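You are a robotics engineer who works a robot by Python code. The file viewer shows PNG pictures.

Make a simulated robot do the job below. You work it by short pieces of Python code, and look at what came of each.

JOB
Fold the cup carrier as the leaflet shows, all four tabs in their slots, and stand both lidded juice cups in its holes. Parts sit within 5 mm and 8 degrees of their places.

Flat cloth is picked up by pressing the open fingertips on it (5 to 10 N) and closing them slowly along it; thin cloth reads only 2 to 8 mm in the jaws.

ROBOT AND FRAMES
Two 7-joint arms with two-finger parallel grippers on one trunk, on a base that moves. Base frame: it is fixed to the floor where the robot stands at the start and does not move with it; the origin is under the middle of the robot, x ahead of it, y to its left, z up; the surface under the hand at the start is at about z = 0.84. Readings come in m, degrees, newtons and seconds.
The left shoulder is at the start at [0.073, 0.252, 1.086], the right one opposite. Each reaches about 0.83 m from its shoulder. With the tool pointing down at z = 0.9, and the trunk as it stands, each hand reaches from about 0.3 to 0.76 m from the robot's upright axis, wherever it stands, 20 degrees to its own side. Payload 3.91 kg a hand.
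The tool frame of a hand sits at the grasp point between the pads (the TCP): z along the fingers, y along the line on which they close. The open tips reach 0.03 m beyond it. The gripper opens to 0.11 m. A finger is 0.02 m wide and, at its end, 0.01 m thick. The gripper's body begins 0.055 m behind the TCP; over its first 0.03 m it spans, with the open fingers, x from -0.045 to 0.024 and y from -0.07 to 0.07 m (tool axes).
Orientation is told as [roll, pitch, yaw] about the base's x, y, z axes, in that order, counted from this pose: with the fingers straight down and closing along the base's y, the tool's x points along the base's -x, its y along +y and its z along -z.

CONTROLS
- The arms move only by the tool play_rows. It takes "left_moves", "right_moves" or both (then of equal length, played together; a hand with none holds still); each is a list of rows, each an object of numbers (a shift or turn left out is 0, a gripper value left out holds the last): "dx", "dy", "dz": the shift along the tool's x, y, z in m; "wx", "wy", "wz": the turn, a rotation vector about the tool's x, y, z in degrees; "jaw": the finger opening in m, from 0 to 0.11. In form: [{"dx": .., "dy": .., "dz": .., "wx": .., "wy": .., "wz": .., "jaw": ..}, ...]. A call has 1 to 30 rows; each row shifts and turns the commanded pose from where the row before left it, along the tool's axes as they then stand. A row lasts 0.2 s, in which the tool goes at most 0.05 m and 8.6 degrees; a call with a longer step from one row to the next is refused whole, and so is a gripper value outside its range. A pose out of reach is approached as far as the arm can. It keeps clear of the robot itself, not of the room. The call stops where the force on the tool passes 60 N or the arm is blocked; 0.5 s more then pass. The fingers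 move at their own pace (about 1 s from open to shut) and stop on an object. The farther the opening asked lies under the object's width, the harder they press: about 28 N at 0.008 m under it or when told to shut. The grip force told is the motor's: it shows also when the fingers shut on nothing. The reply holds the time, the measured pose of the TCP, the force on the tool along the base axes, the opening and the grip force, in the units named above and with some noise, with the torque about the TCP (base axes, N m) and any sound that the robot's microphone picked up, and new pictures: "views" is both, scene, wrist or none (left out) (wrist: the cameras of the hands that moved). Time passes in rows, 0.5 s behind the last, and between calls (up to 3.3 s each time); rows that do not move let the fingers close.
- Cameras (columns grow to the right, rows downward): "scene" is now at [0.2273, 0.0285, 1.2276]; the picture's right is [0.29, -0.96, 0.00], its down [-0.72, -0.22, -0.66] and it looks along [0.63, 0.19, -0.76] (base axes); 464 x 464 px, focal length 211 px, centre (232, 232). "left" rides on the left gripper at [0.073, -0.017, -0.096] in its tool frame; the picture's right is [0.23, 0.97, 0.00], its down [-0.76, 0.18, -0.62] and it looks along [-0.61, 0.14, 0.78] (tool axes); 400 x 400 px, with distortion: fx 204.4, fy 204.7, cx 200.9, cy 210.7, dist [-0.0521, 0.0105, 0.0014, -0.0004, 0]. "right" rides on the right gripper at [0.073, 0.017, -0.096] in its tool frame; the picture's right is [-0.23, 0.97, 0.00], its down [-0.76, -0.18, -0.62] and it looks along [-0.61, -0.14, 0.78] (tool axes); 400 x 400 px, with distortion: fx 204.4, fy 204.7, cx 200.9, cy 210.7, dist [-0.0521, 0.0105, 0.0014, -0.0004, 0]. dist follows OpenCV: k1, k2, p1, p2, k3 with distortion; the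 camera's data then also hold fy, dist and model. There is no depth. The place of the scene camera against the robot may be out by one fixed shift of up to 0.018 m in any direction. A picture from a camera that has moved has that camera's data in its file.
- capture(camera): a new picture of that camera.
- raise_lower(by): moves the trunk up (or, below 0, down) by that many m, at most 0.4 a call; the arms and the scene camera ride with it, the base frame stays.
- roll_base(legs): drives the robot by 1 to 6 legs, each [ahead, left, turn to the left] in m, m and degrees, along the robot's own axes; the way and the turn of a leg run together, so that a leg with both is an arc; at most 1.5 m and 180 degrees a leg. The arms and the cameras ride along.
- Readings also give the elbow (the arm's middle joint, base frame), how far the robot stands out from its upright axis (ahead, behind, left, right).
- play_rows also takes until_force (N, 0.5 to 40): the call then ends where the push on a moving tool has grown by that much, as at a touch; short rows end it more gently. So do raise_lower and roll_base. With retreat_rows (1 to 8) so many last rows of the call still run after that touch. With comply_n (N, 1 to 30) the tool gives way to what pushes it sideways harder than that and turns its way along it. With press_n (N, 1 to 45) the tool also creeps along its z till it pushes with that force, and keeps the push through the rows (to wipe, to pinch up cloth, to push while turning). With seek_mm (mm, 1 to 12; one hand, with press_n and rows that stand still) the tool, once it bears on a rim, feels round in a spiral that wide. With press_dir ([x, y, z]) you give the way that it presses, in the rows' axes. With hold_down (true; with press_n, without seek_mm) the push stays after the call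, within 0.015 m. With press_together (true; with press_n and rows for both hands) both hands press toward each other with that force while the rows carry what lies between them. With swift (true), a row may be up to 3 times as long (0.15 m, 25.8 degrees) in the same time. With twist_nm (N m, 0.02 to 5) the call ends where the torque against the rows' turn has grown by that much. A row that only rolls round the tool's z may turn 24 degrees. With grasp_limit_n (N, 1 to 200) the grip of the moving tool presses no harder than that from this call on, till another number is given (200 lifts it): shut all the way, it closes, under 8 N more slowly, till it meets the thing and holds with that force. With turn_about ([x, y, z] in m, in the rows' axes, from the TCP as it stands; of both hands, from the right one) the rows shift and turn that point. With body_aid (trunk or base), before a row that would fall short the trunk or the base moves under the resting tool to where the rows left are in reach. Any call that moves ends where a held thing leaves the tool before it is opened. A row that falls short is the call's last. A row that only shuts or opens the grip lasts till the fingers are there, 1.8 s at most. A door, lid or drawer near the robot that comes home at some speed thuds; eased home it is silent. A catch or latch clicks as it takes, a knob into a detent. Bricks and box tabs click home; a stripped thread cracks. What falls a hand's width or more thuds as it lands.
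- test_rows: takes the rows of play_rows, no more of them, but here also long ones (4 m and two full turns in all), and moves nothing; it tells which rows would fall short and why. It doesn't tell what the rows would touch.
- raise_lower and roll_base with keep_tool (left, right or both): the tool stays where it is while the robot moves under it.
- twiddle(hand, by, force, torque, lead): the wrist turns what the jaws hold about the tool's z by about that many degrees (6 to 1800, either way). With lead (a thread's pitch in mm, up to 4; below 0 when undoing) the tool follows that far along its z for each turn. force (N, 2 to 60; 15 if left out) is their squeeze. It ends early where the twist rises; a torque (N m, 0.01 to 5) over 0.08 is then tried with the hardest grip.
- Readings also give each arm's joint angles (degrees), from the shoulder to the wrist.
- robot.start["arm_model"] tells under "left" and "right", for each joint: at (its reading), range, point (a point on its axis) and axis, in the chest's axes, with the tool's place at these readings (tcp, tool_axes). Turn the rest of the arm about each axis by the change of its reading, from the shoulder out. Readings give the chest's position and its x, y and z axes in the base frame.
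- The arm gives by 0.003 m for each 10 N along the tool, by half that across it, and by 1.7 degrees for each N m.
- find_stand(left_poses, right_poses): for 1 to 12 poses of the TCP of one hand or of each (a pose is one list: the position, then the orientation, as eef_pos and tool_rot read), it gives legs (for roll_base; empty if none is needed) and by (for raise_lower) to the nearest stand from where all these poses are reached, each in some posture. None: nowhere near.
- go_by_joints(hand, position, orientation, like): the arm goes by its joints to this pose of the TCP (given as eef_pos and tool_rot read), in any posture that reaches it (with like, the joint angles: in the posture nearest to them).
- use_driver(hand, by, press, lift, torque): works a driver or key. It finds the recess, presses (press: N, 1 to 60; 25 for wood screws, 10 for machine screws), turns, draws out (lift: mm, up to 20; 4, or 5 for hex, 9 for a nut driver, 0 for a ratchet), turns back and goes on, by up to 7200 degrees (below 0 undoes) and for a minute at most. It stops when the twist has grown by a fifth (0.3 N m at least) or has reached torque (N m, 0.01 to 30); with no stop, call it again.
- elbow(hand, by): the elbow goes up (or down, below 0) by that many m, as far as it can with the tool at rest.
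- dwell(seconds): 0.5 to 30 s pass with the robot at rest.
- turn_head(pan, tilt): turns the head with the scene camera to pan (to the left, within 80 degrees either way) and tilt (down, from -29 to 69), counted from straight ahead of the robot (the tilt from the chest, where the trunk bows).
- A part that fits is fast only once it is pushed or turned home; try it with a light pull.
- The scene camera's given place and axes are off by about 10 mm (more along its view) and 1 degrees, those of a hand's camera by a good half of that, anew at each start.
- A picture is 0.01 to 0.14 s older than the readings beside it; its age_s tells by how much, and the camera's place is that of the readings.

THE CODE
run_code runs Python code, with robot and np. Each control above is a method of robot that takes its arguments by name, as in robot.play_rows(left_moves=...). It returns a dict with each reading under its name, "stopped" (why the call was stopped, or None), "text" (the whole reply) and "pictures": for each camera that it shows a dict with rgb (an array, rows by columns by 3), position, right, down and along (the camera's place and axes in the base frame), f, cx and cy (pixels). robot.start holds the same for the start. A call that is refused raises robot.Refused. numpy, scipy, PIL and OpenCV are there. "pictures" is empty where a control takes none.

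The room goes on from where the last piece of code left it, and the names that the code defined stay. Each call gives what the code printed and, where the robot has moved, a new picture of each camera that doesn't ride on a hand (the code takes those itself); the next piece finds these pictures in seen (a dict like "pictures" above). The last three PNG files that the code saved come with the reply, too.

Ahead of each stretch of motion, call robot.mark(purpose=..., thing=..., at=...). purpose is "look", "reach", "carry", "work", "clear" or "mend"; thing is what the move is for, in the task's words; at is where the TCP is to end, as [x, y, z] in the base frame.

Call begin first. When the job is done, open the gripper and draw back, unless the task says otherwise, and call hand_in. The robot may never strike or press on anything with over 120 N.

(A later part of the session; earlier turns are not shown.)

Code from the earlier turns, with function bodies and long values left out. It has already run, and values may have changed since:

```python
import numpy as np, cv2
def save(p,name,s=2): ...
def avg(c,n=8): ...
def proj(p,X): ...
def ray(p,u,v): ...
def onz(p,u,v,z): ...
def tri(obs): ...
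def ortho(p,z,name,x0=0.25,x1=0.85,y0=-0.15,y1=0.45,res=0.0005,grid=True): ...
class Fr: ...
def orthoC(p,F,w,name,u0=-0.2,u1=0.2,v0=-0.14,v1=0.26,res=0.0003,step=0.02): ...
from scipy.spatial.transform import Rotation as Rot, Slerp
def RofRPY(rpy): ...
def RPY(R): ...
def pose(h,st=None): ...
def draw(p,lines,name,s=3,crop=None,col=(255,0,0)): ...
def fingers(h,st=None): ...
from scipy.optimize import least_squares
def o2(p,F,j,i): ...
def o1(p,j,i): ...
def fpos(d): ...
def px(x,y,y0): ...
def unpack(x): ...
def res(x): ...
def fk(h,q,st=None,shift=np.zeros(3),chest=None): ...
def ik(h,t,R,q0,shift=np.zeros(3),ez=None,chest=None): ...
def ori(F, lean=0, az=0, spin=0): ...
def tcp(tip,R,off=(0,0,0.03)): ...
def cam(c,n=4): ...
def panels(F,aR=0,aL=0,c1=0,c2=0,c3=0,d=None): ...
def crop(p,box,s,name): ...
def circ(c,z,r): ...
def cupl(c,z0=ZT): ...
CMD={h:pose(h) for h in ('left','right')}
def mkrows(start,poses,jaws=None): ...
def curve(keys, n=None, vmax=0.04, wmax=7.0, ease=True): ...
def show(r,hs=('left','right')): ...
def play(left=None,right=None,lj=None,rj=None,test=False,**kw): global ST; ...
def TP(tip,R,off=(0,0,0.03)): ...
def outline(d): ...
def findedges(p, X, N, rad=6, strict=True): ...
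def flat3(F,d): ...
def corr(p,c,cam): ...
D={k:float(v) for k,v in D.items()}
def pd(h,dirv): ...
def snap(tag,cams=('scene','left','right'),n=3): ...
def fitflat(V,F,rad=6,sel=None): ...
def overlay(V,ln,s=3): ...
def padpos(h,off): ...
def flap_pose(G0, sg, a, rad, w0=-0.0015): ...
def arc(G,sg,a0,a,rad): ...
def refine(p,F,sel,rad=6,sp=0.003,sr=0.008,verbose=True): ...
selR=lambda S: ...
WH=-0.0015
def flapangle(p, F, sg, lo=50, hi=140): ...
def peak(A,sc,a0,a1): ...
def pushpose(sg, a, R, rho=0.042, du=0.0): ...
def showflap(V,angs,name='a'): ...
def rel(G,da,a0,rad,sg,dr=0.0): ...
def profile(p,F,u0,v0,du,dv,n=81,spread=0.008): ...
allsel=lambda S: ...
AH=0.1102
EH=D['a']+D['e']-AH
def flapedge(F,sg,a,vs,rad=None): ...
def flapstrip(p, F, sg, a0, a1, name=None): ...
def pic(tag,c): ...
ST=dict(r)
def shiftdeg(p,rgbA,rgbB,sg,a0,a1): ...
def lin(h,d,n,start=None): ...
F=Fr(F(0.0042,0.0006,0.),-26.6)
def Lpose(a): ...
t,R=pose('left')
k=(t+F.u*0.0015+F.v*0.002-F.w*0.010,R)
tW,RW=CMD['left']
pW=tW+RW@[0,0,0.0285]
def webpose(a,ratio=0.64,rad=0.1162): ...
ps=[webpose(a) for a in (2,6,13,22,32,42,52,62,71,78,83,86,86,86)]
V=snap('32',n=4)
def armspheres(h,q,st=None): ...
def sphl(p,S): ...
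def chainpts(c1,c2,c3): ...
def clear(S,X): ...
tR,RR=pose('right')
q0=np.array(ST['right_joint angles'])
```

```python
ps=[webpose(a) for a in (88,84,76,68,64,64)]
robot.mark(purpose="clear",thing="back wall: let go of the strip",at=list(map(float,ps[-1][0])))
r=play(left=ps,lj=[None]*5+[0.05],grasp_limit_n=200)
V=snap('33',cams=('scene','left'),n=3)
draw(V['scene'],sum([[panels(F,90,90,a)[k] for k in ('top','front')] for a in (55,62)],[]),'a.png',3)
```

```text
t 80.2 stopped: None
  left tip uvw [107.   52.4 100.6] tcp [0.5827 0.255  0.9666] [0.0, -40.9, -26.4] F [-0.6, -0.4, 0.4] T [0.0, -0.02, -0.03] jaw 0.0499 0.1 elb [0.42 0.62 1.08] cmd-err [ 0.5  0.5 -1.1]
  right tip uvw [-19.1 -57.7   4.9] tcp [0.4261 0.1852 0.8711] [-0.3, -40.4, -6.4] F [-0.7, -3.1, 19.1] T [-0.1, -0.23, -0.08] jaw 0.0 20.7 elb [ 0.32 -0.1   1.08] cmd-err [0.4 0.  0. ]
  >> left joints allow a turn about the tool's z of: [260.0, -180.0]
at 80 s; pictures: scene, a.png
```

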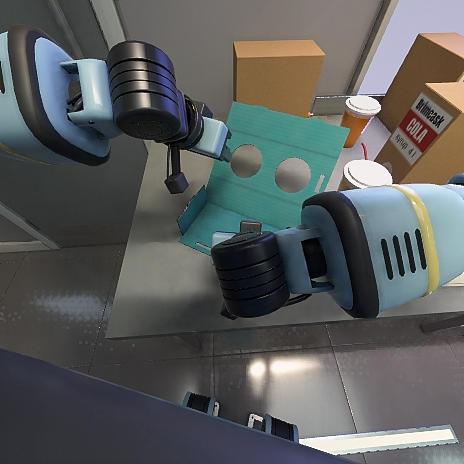

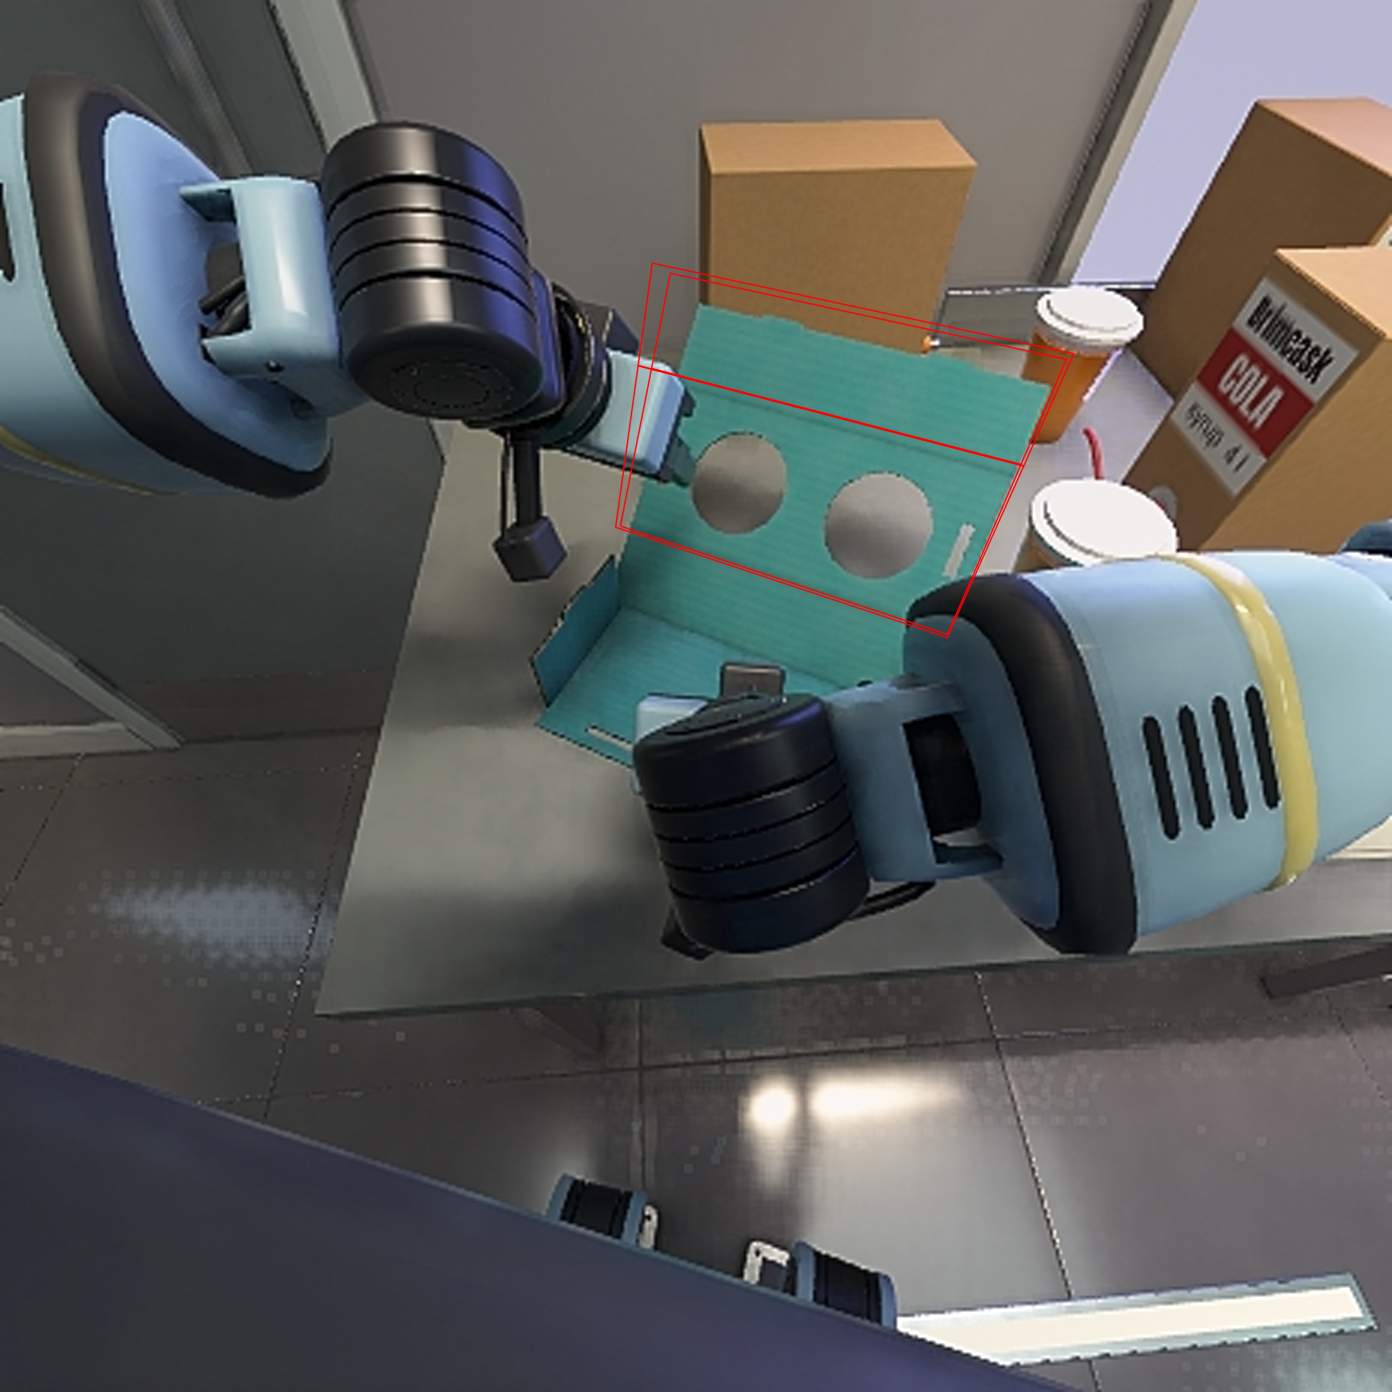

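```python
def cpt(F,c1,c2,c3,panel,u,s,off=0.0):
    o=np.array([0,WH]);A=0
    for n,L,c in (('back',D['h'],c1),('top',D['t'],c2),('front',D['fw'],c3)):
        A+=np.radians(c); e=np.array([np.cos(A),np.sin(A)])
        if n==panel: return F(u,*(o+e*s+off*np.array([e[1],-e[0]])))
        o=o+e*L
pts=[('front',D['b'],D['fw'],(700,305)),('front',-D['b'],D['fw'],(1051,384)),('top',D['hu'],D['t']/2,(738,481)),('top',-D['hu'],D['t']/2,(878,525)),('top',D['b'],0,(632,533)),('top',-0.1102,D['t']/2,(960,549)),('front',-D['b'],0,(1022,467))]
s=least_squares(lambda c:np.concatenate([proj(V['scene'],cpt(F,*c,p,u,s_))-np.array(uv)/3 for p,u,s_,uv in pts]),[45,0,0]); print(s.x,np.round(s.fun,1))
cc=s.x; print(F.inv(cpt(F,*cc,'front',0,D['fw'])))
Fh=Fr(F.o+[0,0,WH],F.ang)
ln=[v for k,v in panels(Fh,90,90,*cc).items()]
draw(V['scene'],ln,'a.png',3); draw(V['left'],ln+fingers('left'),'b.png',3)
```

```text
[ 41.4312   7.5513 -15.457 ] [-2.2 -0.2 -0.9  0.5 -1.6  0.6 -1.4 -0.2 -1.1 -1.5 -0.7  0.2 -2.6  1.5]
[-0.      0.1651  0.1529]
at 80 s; pictures: a.png, b.png
```

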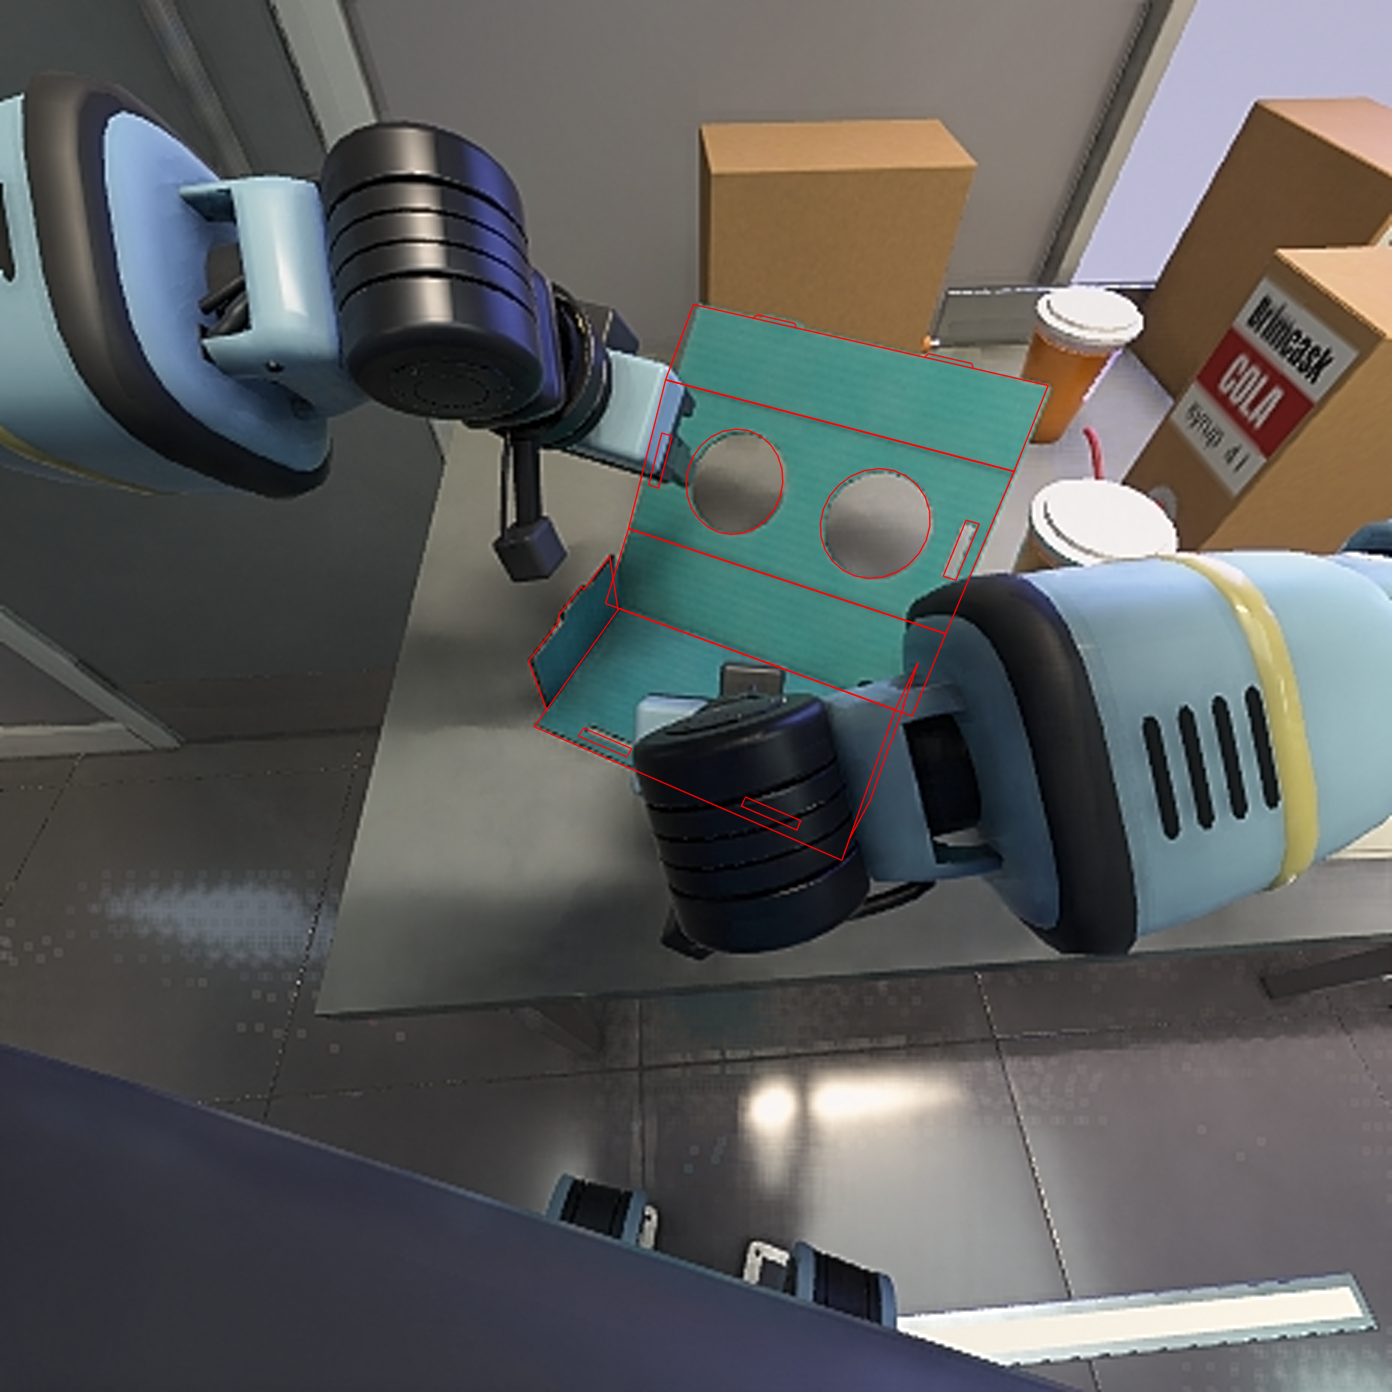

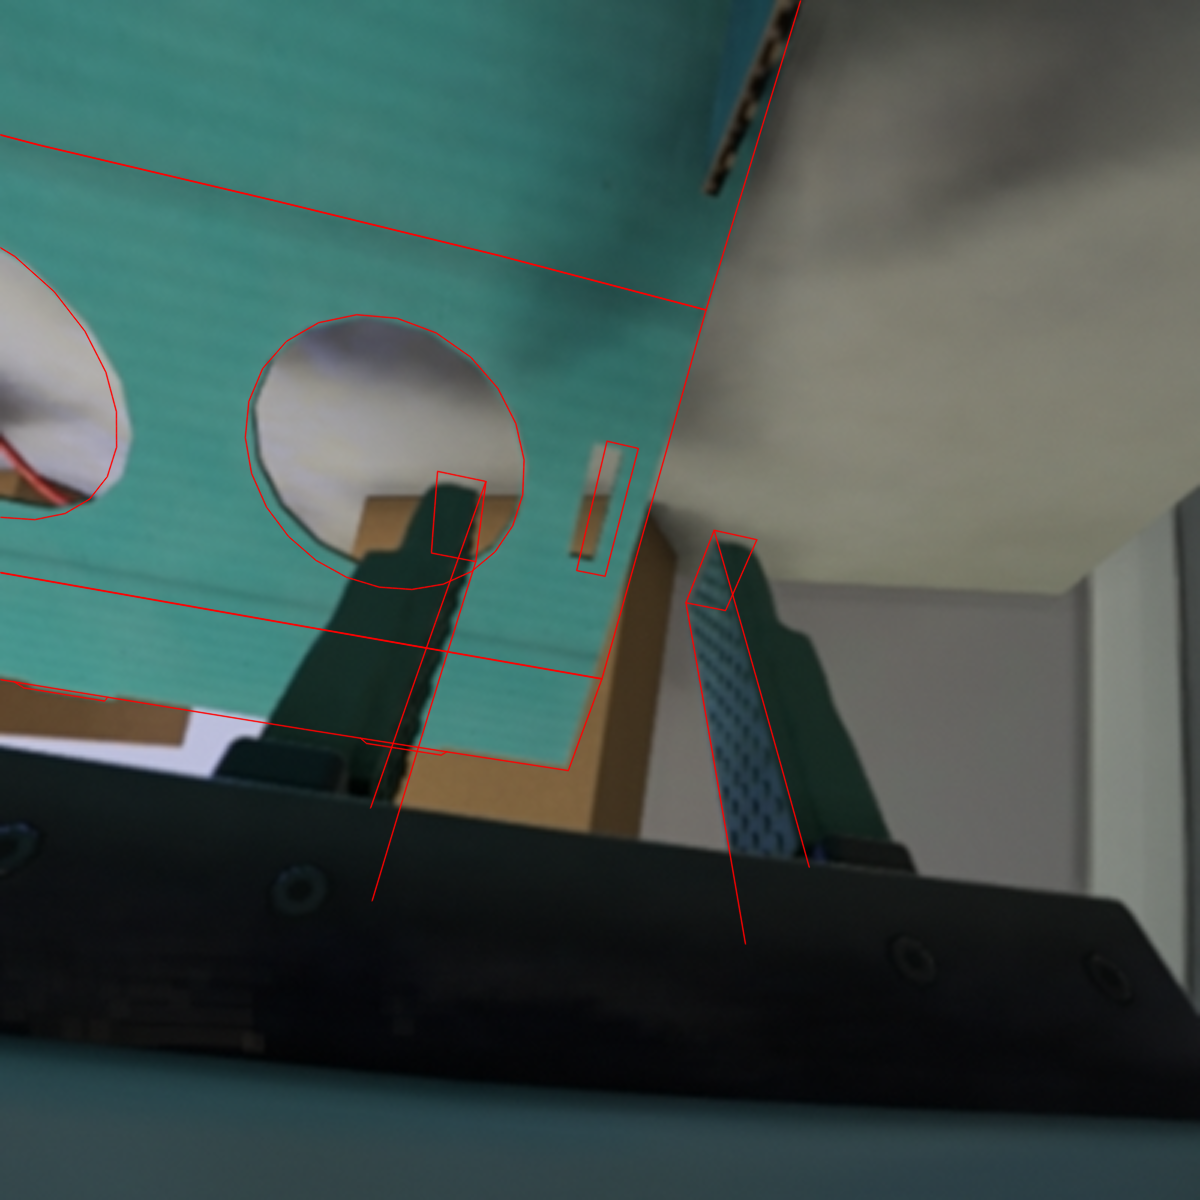

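```python
def oriL(tv,tu): return Rot.from_rotvec(-F.u*np.radians(tv)).as_matrix()@ori(F,tu,90)
def edgepose(th,tv,tu=16,s=0.052,u=0.012,gap=0.0):
    R=oriL(tv,tu); a=np.radians(th); E=F(0.,0.2275*np.cos(a),WH+0.2275*np.sin(a))
    tip=E-R[:,0]*(0.0115+gap)+R[:,2]*s; q=F.inv(tip); q[0]=u
    return TP(F(*q),R)
CMD['left']=pose('left')
kb=edgepose(43,18,gap=0.016)
Rb=kb[1]; tipb=kb[0]+Rb@[0,0,0.03]; print(F.inv(tipb))
keys_=[CMD['left'],TP(F(0.10,0.075,0.14),oriL(34,3)),TP(F(0.06,0.14,0.182),oriL(25,10)),TP(tipb-Rb[:,2]*0.068,oriL(20,15)),TP(tipb-Rb[:,2]*0.035,Rb),kb]
pl=curve(keys_,11)
pl+= [edgepose(45,18,gap=0.004),edgepose(50,17),edgepose(56,15),edgepose(59,14)]
print(np.round([F.inv(t+R@[0,0,0.03])*1000 for t,R in pl]))
play(pl,None,0.0,test=True)
q=np.array(ST['left_joint angles'])
for t,R in pl[3:]:
    q,e_,pts=ik('left',t,R,q); S=armspheres('left',q)
    print(np.round(q),round(e_,1),clear(S,chainpts(44,0,0)),'box',round(min(0.803-c[0]-r_ for c,r_ in S),3))
```

```text
[0.012  0.208  0.1146]
[[106.  58. 113.]
 [102.  71. 135.]
 [ 94.  88. 153.]
 [ 81. 108. 170.]
 [ 67. 129. 181.]
 [ 53. 152. 182.]
 [ 38. 178. 179.]
 [ 27. 192. 169.]
 [ 20. 200. 140.]
 [ 14. 206. 122.]
 [ 12. 208. 115.]
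 [ 12. 191. 117.]
 [ 12. 172. 128.]
 [ 12. 151. 142.]
 [ 12. 140. 148.]]
every row is in reach
[124.  34. -75.  93.  78. -82.  45.] 0.0 (116, 12) box 0.16
[126.  29. -74.  83.  81. -83.  41.] 0.0 (106, 12) box 0.14
[126.  23. -74.  73.  84. -83.  36.] 0.0 (93, 12) box 0.12
[126.  16. -73.  60.  86. -83.  29.] 0.0 (80, 12) box 0.097
[126.  12. -73.  51.  87. -83.  25.] 0.0 (68, 12) box 0.085
[123.   9. -73.  47.  87. -82.  23.] 0.0 (39, 12) box 0.079
[122.   8. -74.  45.  87. -80.  22.] 0.0 (23, 12) box 0.076
[122.   7. -74.  44.  86. -79.  22.] 0.0 (16, 12) box 0.075
[121.  12. -74.  53.  86. -80.  27.] 0.0 (15, 12) box 0.09
[121.  14. -74.  60.  87. -82.  30.] 0.0 (31, 12) box 0.106
[122.  16. -73.  64.  89. -85.  34.] 0.0 (51, 12) box 0.121
[123.  17. -73.  66.  89. -86.  35.] 0.0 (62, 12) box 0.129
at 80 s; pictures: scene
```

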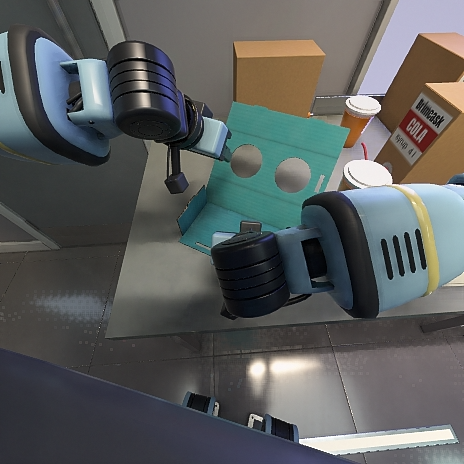

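```python
robot.mark(purpose="reach",thing="behind the top panel, to fold it over",at=list(map(float,pl[-1][0])))
r=play(pl,None,[None,0.0])
V=snap('34',cams=('scene','left'),n=3)
ln=[v for k,v in panels(Fh,90,90,59).items()]
draw(V['scene'],ln+fingers('left'),'a.png',3); draw(V['left'],ln+fingers('left'),'b.png',3)
```

```text
t 84.3 stopped: None
  left tip uvw [ 10.8 140.9 149.3] tcp [0.6337 0.1312 1.0206] [-16.0, -14.2, -26.6] F [-0.4, 0.4, 0.7] T [0.0, 0.0, -0.01] jaw 0.0 21.8 elb [0.46 0.45 1.12] cmd-err [-0.2 -1.2  1.5]
  right tip uvw [-18.9 -57.9   4.9] tcp [0.426  0.1854 0.8711] [-0.2, -40.4, -6.4] F [-0.8, -2.0, 19.8] T [-0.13, -0.18, -0.04] jaw 0.0 19.8 elb [ 0.32 -0.1   1.08] cmd-err [0.3 0.2 0. ]
  >> left joints allow a turn about the tool's z of: [200.0, -130.0]
at 84 s; pictures: scene, a.png, b.png
```

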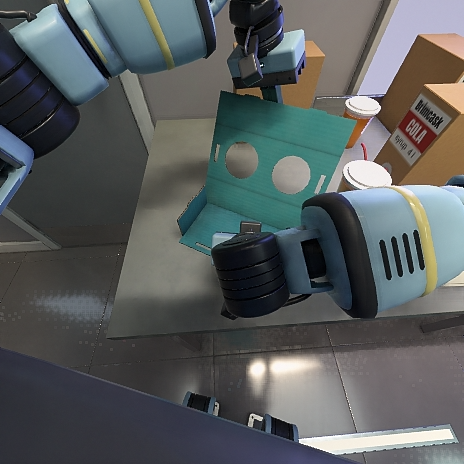

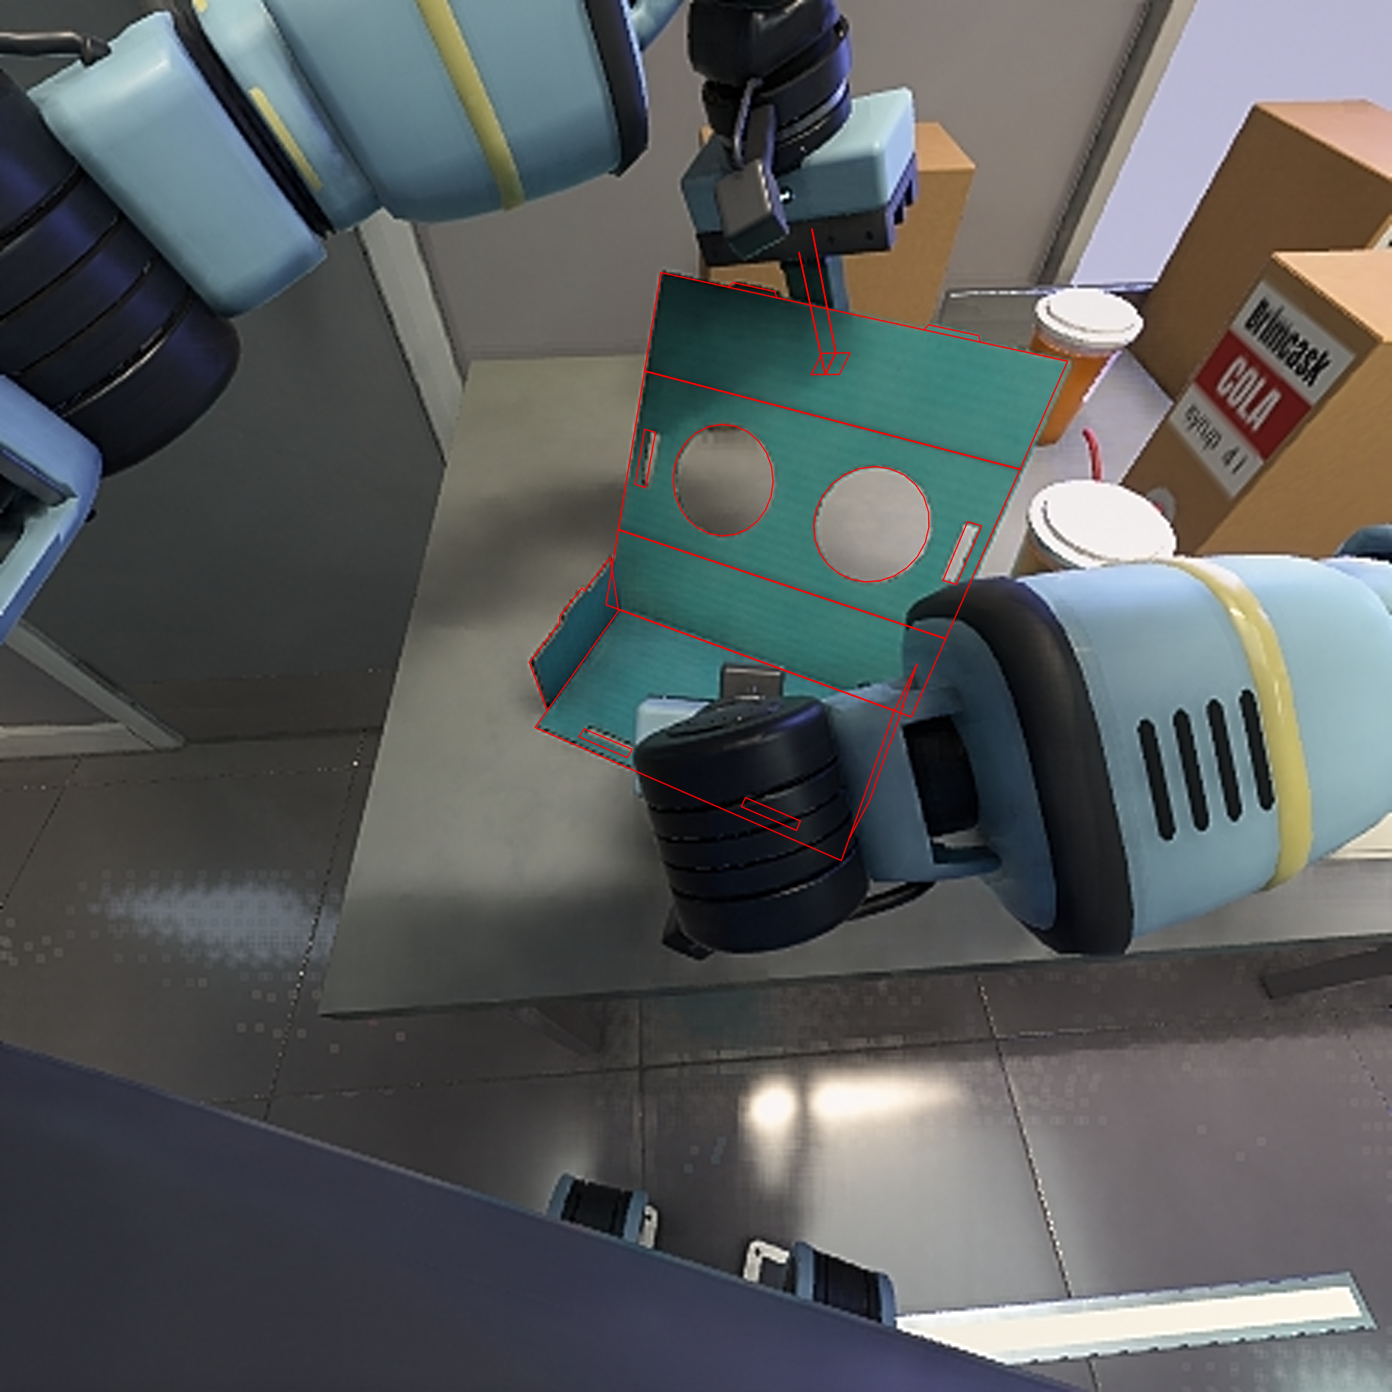

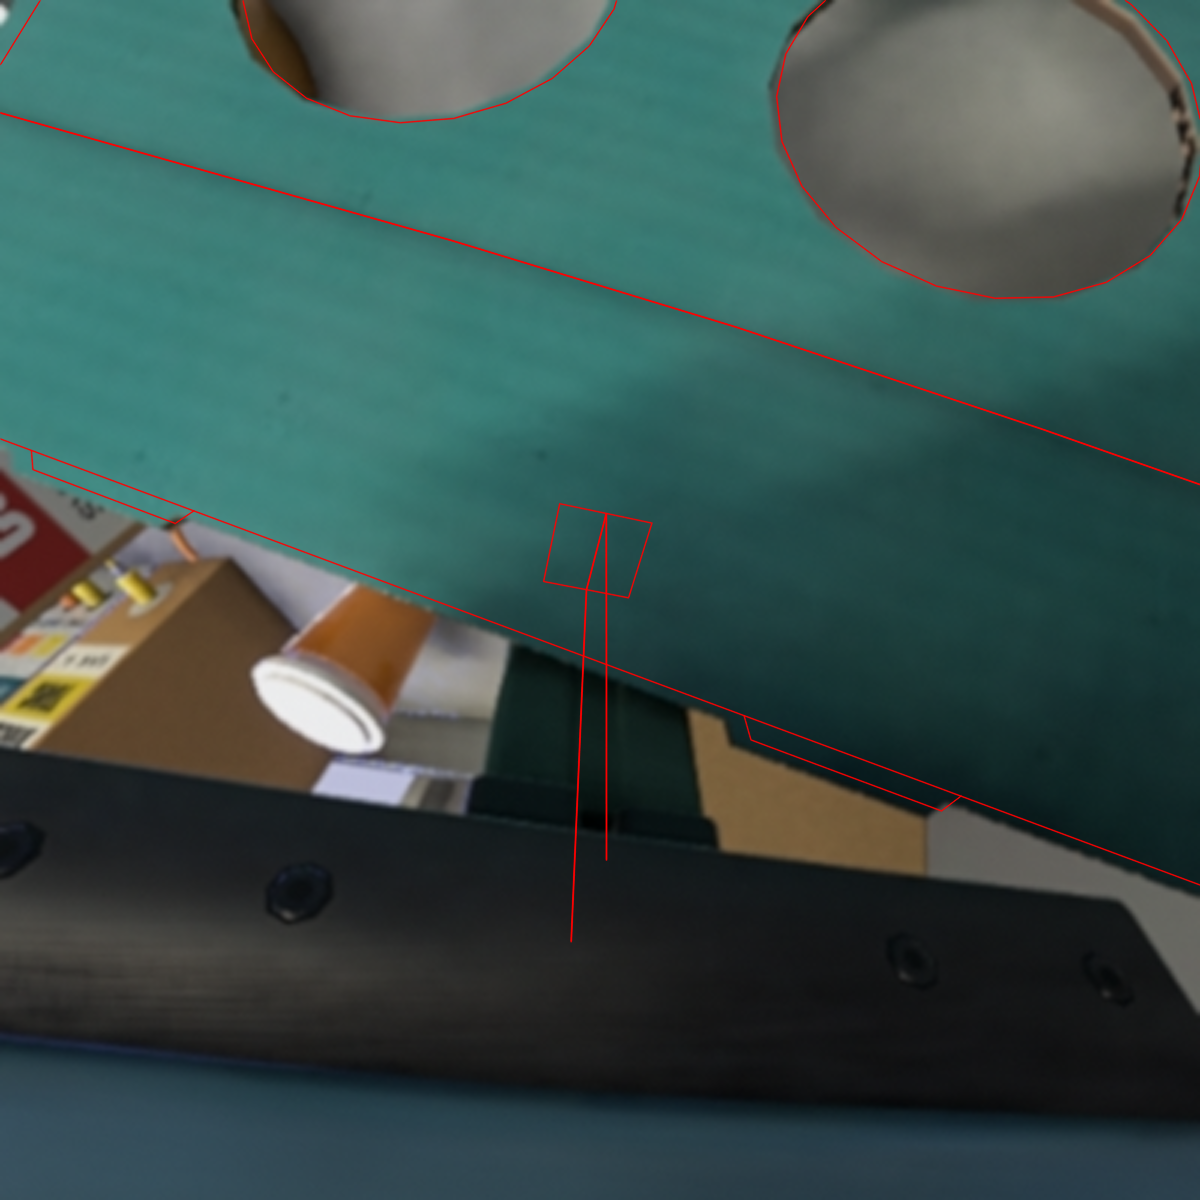

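```python
tR,RR=pose('right'); CMD['right']=(tR-[0,0,0.006],RR)
tgt=TP(F(-0.016,-0.108,0.007),RR,(0.01,0,0.03))
q,e_,pts=ik('right',tgt[0]-[0,0,0.007],RR,np.array(ST['right_joint angles'])); S=armspheres('right',q)
print(np.round(q),e_,[(c2,clear(S,chainpts(90,c2,5))) for c2 in (30,40,50,55,60,65,70)])
pr=[(tR+[0,0,0.001],RR),(tR+[0,0,0.007],RR)]+curve([(tR+[0,0,0.007],RR),tgt],4)
rr=play(right=pr,test=True)
if 'every row is in reach' in rr['text']:
    robot.mark(purpose="work",thing="hold the floor panel down by its front rim",at=list(map(float,tgt[0]-[0,0,0.007])))
    r=play(right=pr); CMD['right']=pose('right')
    r=play(right=lin('right',[0,0,-0.003],1)*5,press_n=18,press_dir=pd('right',[0,0,-1]),hold_down=True)
    V=snap('35',n=3)
    draw(V['scene'],ln+fingers('left'),'a.png',3); draw(V['right'],ln+fingers('right'),'b.png',3)
```

```text
[ 120.   -2. -103.  119. -134.   96.  -65.] 0.00043143766749245357 [(30, (17, 3)), (40, (-2, 3)), (50, (-8, 2)), (55, (-6, 2)), (60, (0, 2)), (65, (-12, 11)), (70, (-14, 10))]
every row is in reach
t 85.8 stopped: None
  left tip uvw [ 11.3 143.2 148.7] tcp [0.636  0.1306 1.02  ] [-16.0, -14.2, -26.7] F [0.3, 0.7, -0.2] T [0.0, -0.01, 0.01] jaw 0.0 22.1 elb [0.46 0.45 1.12] cmd-err [ 2.1 -1.8  0.9]
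  right tip uvw [ -13.  -100.7   12.6] tcp [0.3906 0.2098 0.879 ] [-0.4, -39.7, -6.2] F [-0.9, -0.5, -0.3] T [0.01, -0.05, -0.01] jaw 0.0 19.8 elb [ 0.33 -0.07  1.08] cmd-err [ 0.5  0.3 -0.6]
  >> right joints allow a turn about the tool's z of: [260.0, -110.0]
t 87.2 stopped: None
  left tip uvw [  9.9 142.2 148.5] tcp [0.6345 0.1298 1.0198] [-15.9, -14.2, -26.7] F [0.8, -1.2, 0.4] T [-0.02, -0.01, 0.02] jaw 0.0 21.8 elb [0.46 0.45 1.12] cmd-err [ 0.6 -2.6  0.7]
  right tip uvw [ -12.4 -102.5    6.6] tcp [0.389  0.2112 0.8727] [-0.2, -40.5, -6.5] F [-0.6, -1.1, 16.5] T [-0.07, -0.18, -0.02] jaw 0.0 20.1 elb [ 0.33 -0.07  1.08] cmd-err [-1.6  1.4 -3.3]
  >> right joints allow a turn about the tool's z of: [270.0, -100.0]
at 87 s; pictures: scene, a.png, b.png
```

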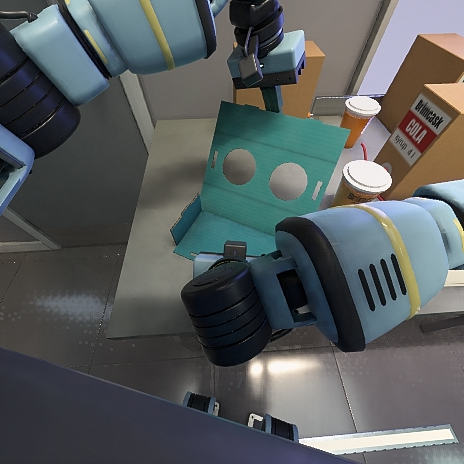

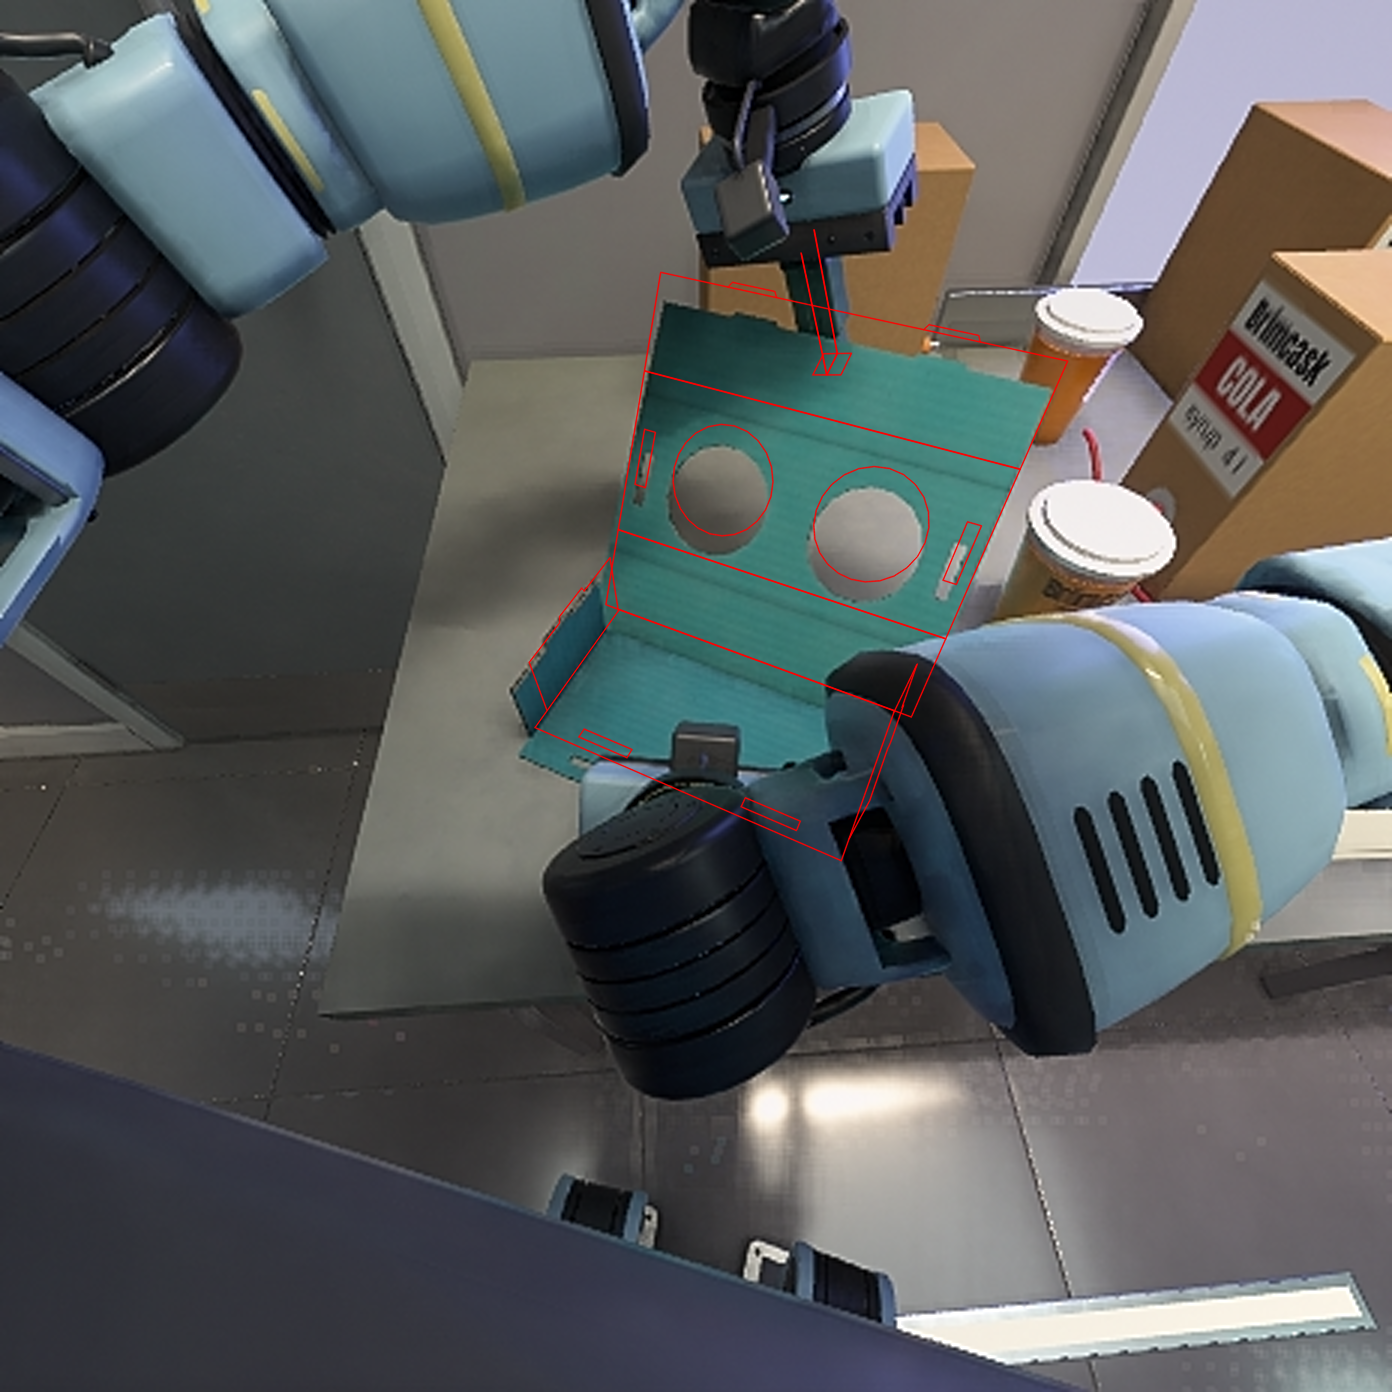

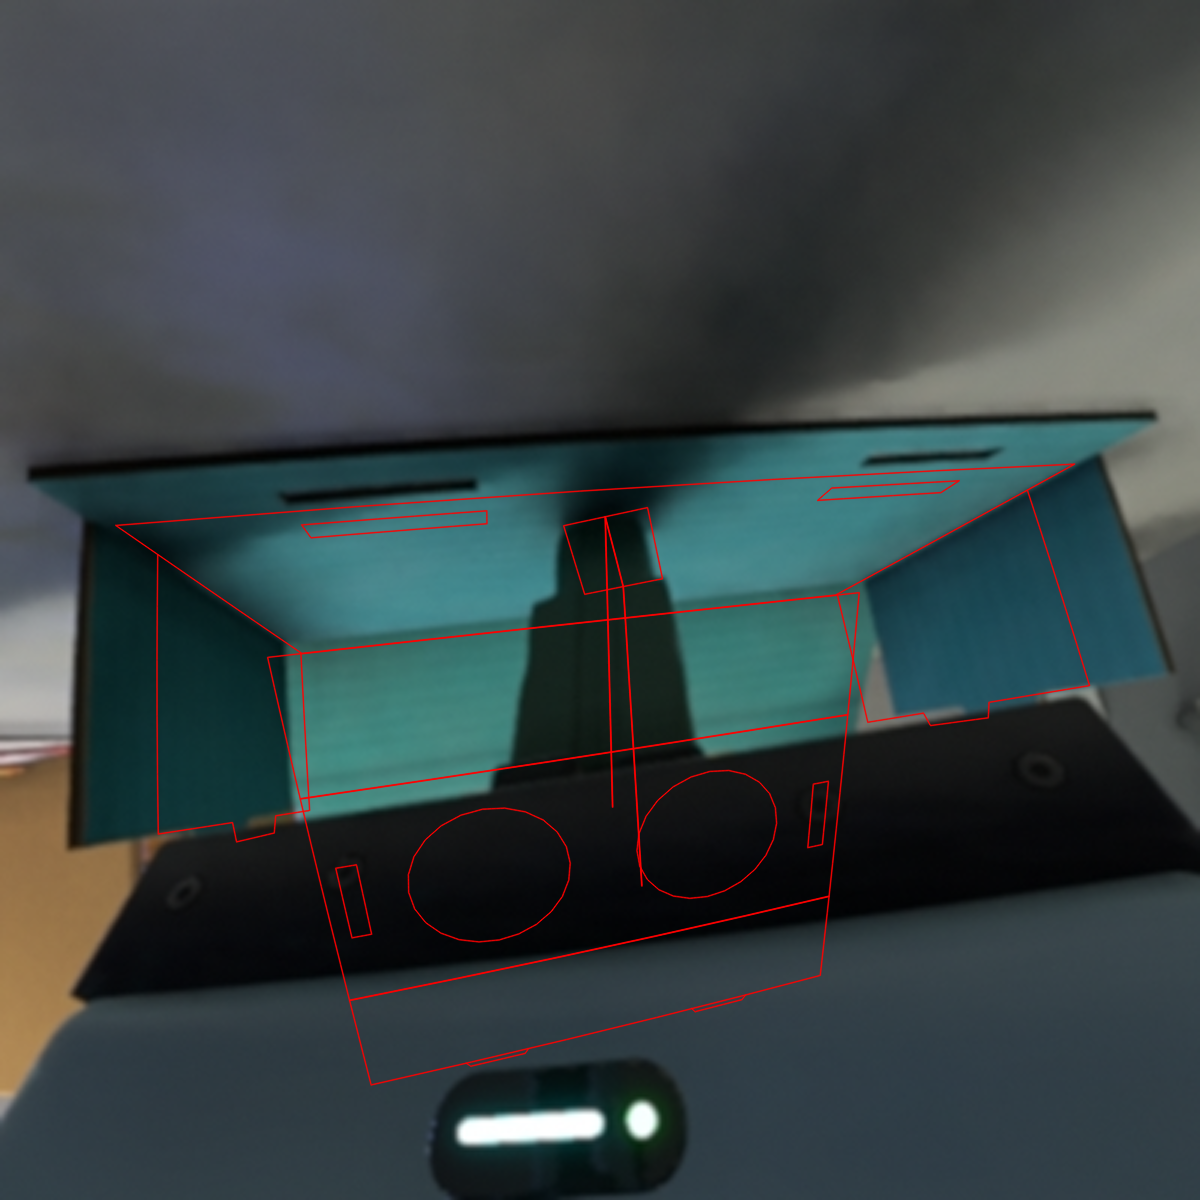

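```python
def fpt(F,sg,a,v,rad,off=0.0):
    a=np.radians(a); return F(sg*(AH+rad*np.cos(a)+off*np.sin(a)),v,WH+rad*np.sin(a)-off*np.cos(a))
def model_pts(F,A):
    aR,aL,c1,c2,c3=A
    return dict(flR=F(-D['a'],D['fr'],0.),flL=F(D['a'],D['fr'],0.),
      fRb=fpt(F,-1,aR,D['fv0'],0.0015,0.0015),fLb=fpt(F,1,aL,D['fv0'],0.0015,0.0015),fRt=fpt(F,-1,aR,D['fv0'],EH,0.0015),fLt=fpt(F,1,aL,D['fv0'],EH,0.0015),
      edL=cpt(F,c1,c2,c3,'front',D['b'],D['fw']),edR=cpt(F,c1,c2,c3,'front',-D['b'],D['fw']),
      c3L=cpt(F,c1,c2,c3,'front',D['b'],0),c3R=cpt(F,c1,c2,c3,'front',-D['b'],0),c2L=cpt(F,c1,c2,c3,'top',D['b'],0),c2R=cpt(F,c1,c2,c3,'top',-D['b'],0),
      hL=cpt(F,c1,c2,c3,'top',D['hu'],D['t']/2),hR=cpt(F,c1,c2,c3,'top',-D['hu'],D['t']/2),sR=cpt(F,c1,c2,c3,'top',-AH,D['t']/2),sL=cpt(F,c1,c2,c3,'top',AH,D['t']/2),
      inR=F(-AH+0.0015,-0.001,0.),inL=F(AH-0.0015,-0.001,0.),fsR=F(-0.06,-0.1078,0.),fsL=F(0.06,-0.1078,0.))
def fitall(V,ob,F,A0,sA=(3,3,30,10,5),s=3):
    cs=list(ob)
    def un(x): return Fr([x[0],x[1],F.o[2]],x[2]),x[3:8],{c:corr(V[c],x[8+6*i:14+6*i],'x') for i,c in enumerate(cs)}
    def rs(x):
        Fx,A,W=un(x); M=model_pts(Fx,A)
        return np.concatenate([(proj(W[c],M[n])-np.array(uv)/s)/0.6 for c in cs for n,uv in ob[c].items()]+[(A-np.array(A0))/np.array(sA),x[8:]/np.tile([0.0015]*3+[0.005]*3,len(cs))])
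    x0=np.r_[F.o[:2],F.ang,A0,np.zeros(6*len(cs))]
    r_=least_squares(rs,x0,x_scale=np.r_[0.01,0.01,np.ones(6),np.ones(6*len(cs))*0.01]); Fx,A,W=un(r_.x)
    print('shift',np.round(F.inv(Fx.o)*1000,1),'ang',round(Fx.ang,2),'A',np.round(A,1),'rms',round(np.sqrt(np.mean(r_.fun**2)),2)); return Fx,A,W
def wire(F,A):
    aR,aL,c1,c2,c3=A; Fh=Fr(F.o+[0,0,WH],F.ang); d=dict(D); d['a']=AH; d['e']=EH
    a=panels(Fh,aR,aL,c1,c2,c3,d); b=panels(F)
    return [v for k,v in a.items() if not k.startswith(('floor','fslot','slot'))]+[b['floor']]+[[cpt(F,c1,c2,c3,'top',g*u,D['t']/2+s) for u,s in [(0.1065,-0.0175),(0.114,-0.0175),(0.114,0.0175),(0.1065,0.0175),(0.1065,-0.0175)]] for g in (1,-1)]+[[F(g*u,v,0.) for u,v in [(0.0425,-0.1045),(0.0775,-0.1045),(0.0775,-0.111),(0.0425,-0.111),(0.0425,-0.1045)]] for g in (1,-1)]
ob={'right':dict(flR=(30,480),flL=(1155,421),fRb=(85,522),fLb=(1100,457),fRt=(68,848),fLt=(1173,672),fsR=(378,492),fsL=(932,457)),
    'scene':dict(flL=(520,757),fLt=(510,690),edL=(665,302),edR=(1051,391),hL=(720,500),hR=(867,543),sR=(952,571))}
F,A,W=fitall(V,ob,F,(90.5,89.5,50,0,0))
draw(W['scene'],wire(F,A)+fingers('left'),'a.png',3); draw(W['right'],wire(F,A),'b.png',3); draw(V['left'],wire(F,A)+fingers('left'),'c.png',3)
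show(ST); print(F.inv(cpt(F,*A[2:],'front',0,D['fw'])))
```

```text
shift [ -1.5 -21.8   0. ] ang -25.68 A [88.2 89.5 46.   4.3  2.1] rms 0.88
t 87.2 stopped: None
  left tip uvw [  8.8 164.1 148.5] tcp [0.6345 0.1298 1.0198] [-15.9, -14.2, -26.7] F [0.8, -1.2, 0.4] T [-0.02, -0.01, 0.02] jaw 0.0 21.8 elb [0.46 0.45 1.12] cmd-err [ 0.6 -2.6  0.7]
  right tip uvw [ -9.6 -80.9   6.6] tcp [0.389  0.2112 0.8727] [-0.2, -40.5, -6.5] F [-0.6, -1.1, 16.5] T [-0.07, -0.18, -0.02] jaw 0.0 20.1 elb [ 0.33 -0.07  1.08] cmd-err [0. 0. 0.]
  >> right joints allow a turn about the tool's z of: [270.0, -100.0]
[0.     0.147  0.1718]
at 87 s; pictures: a.png, b.png, c.png
```

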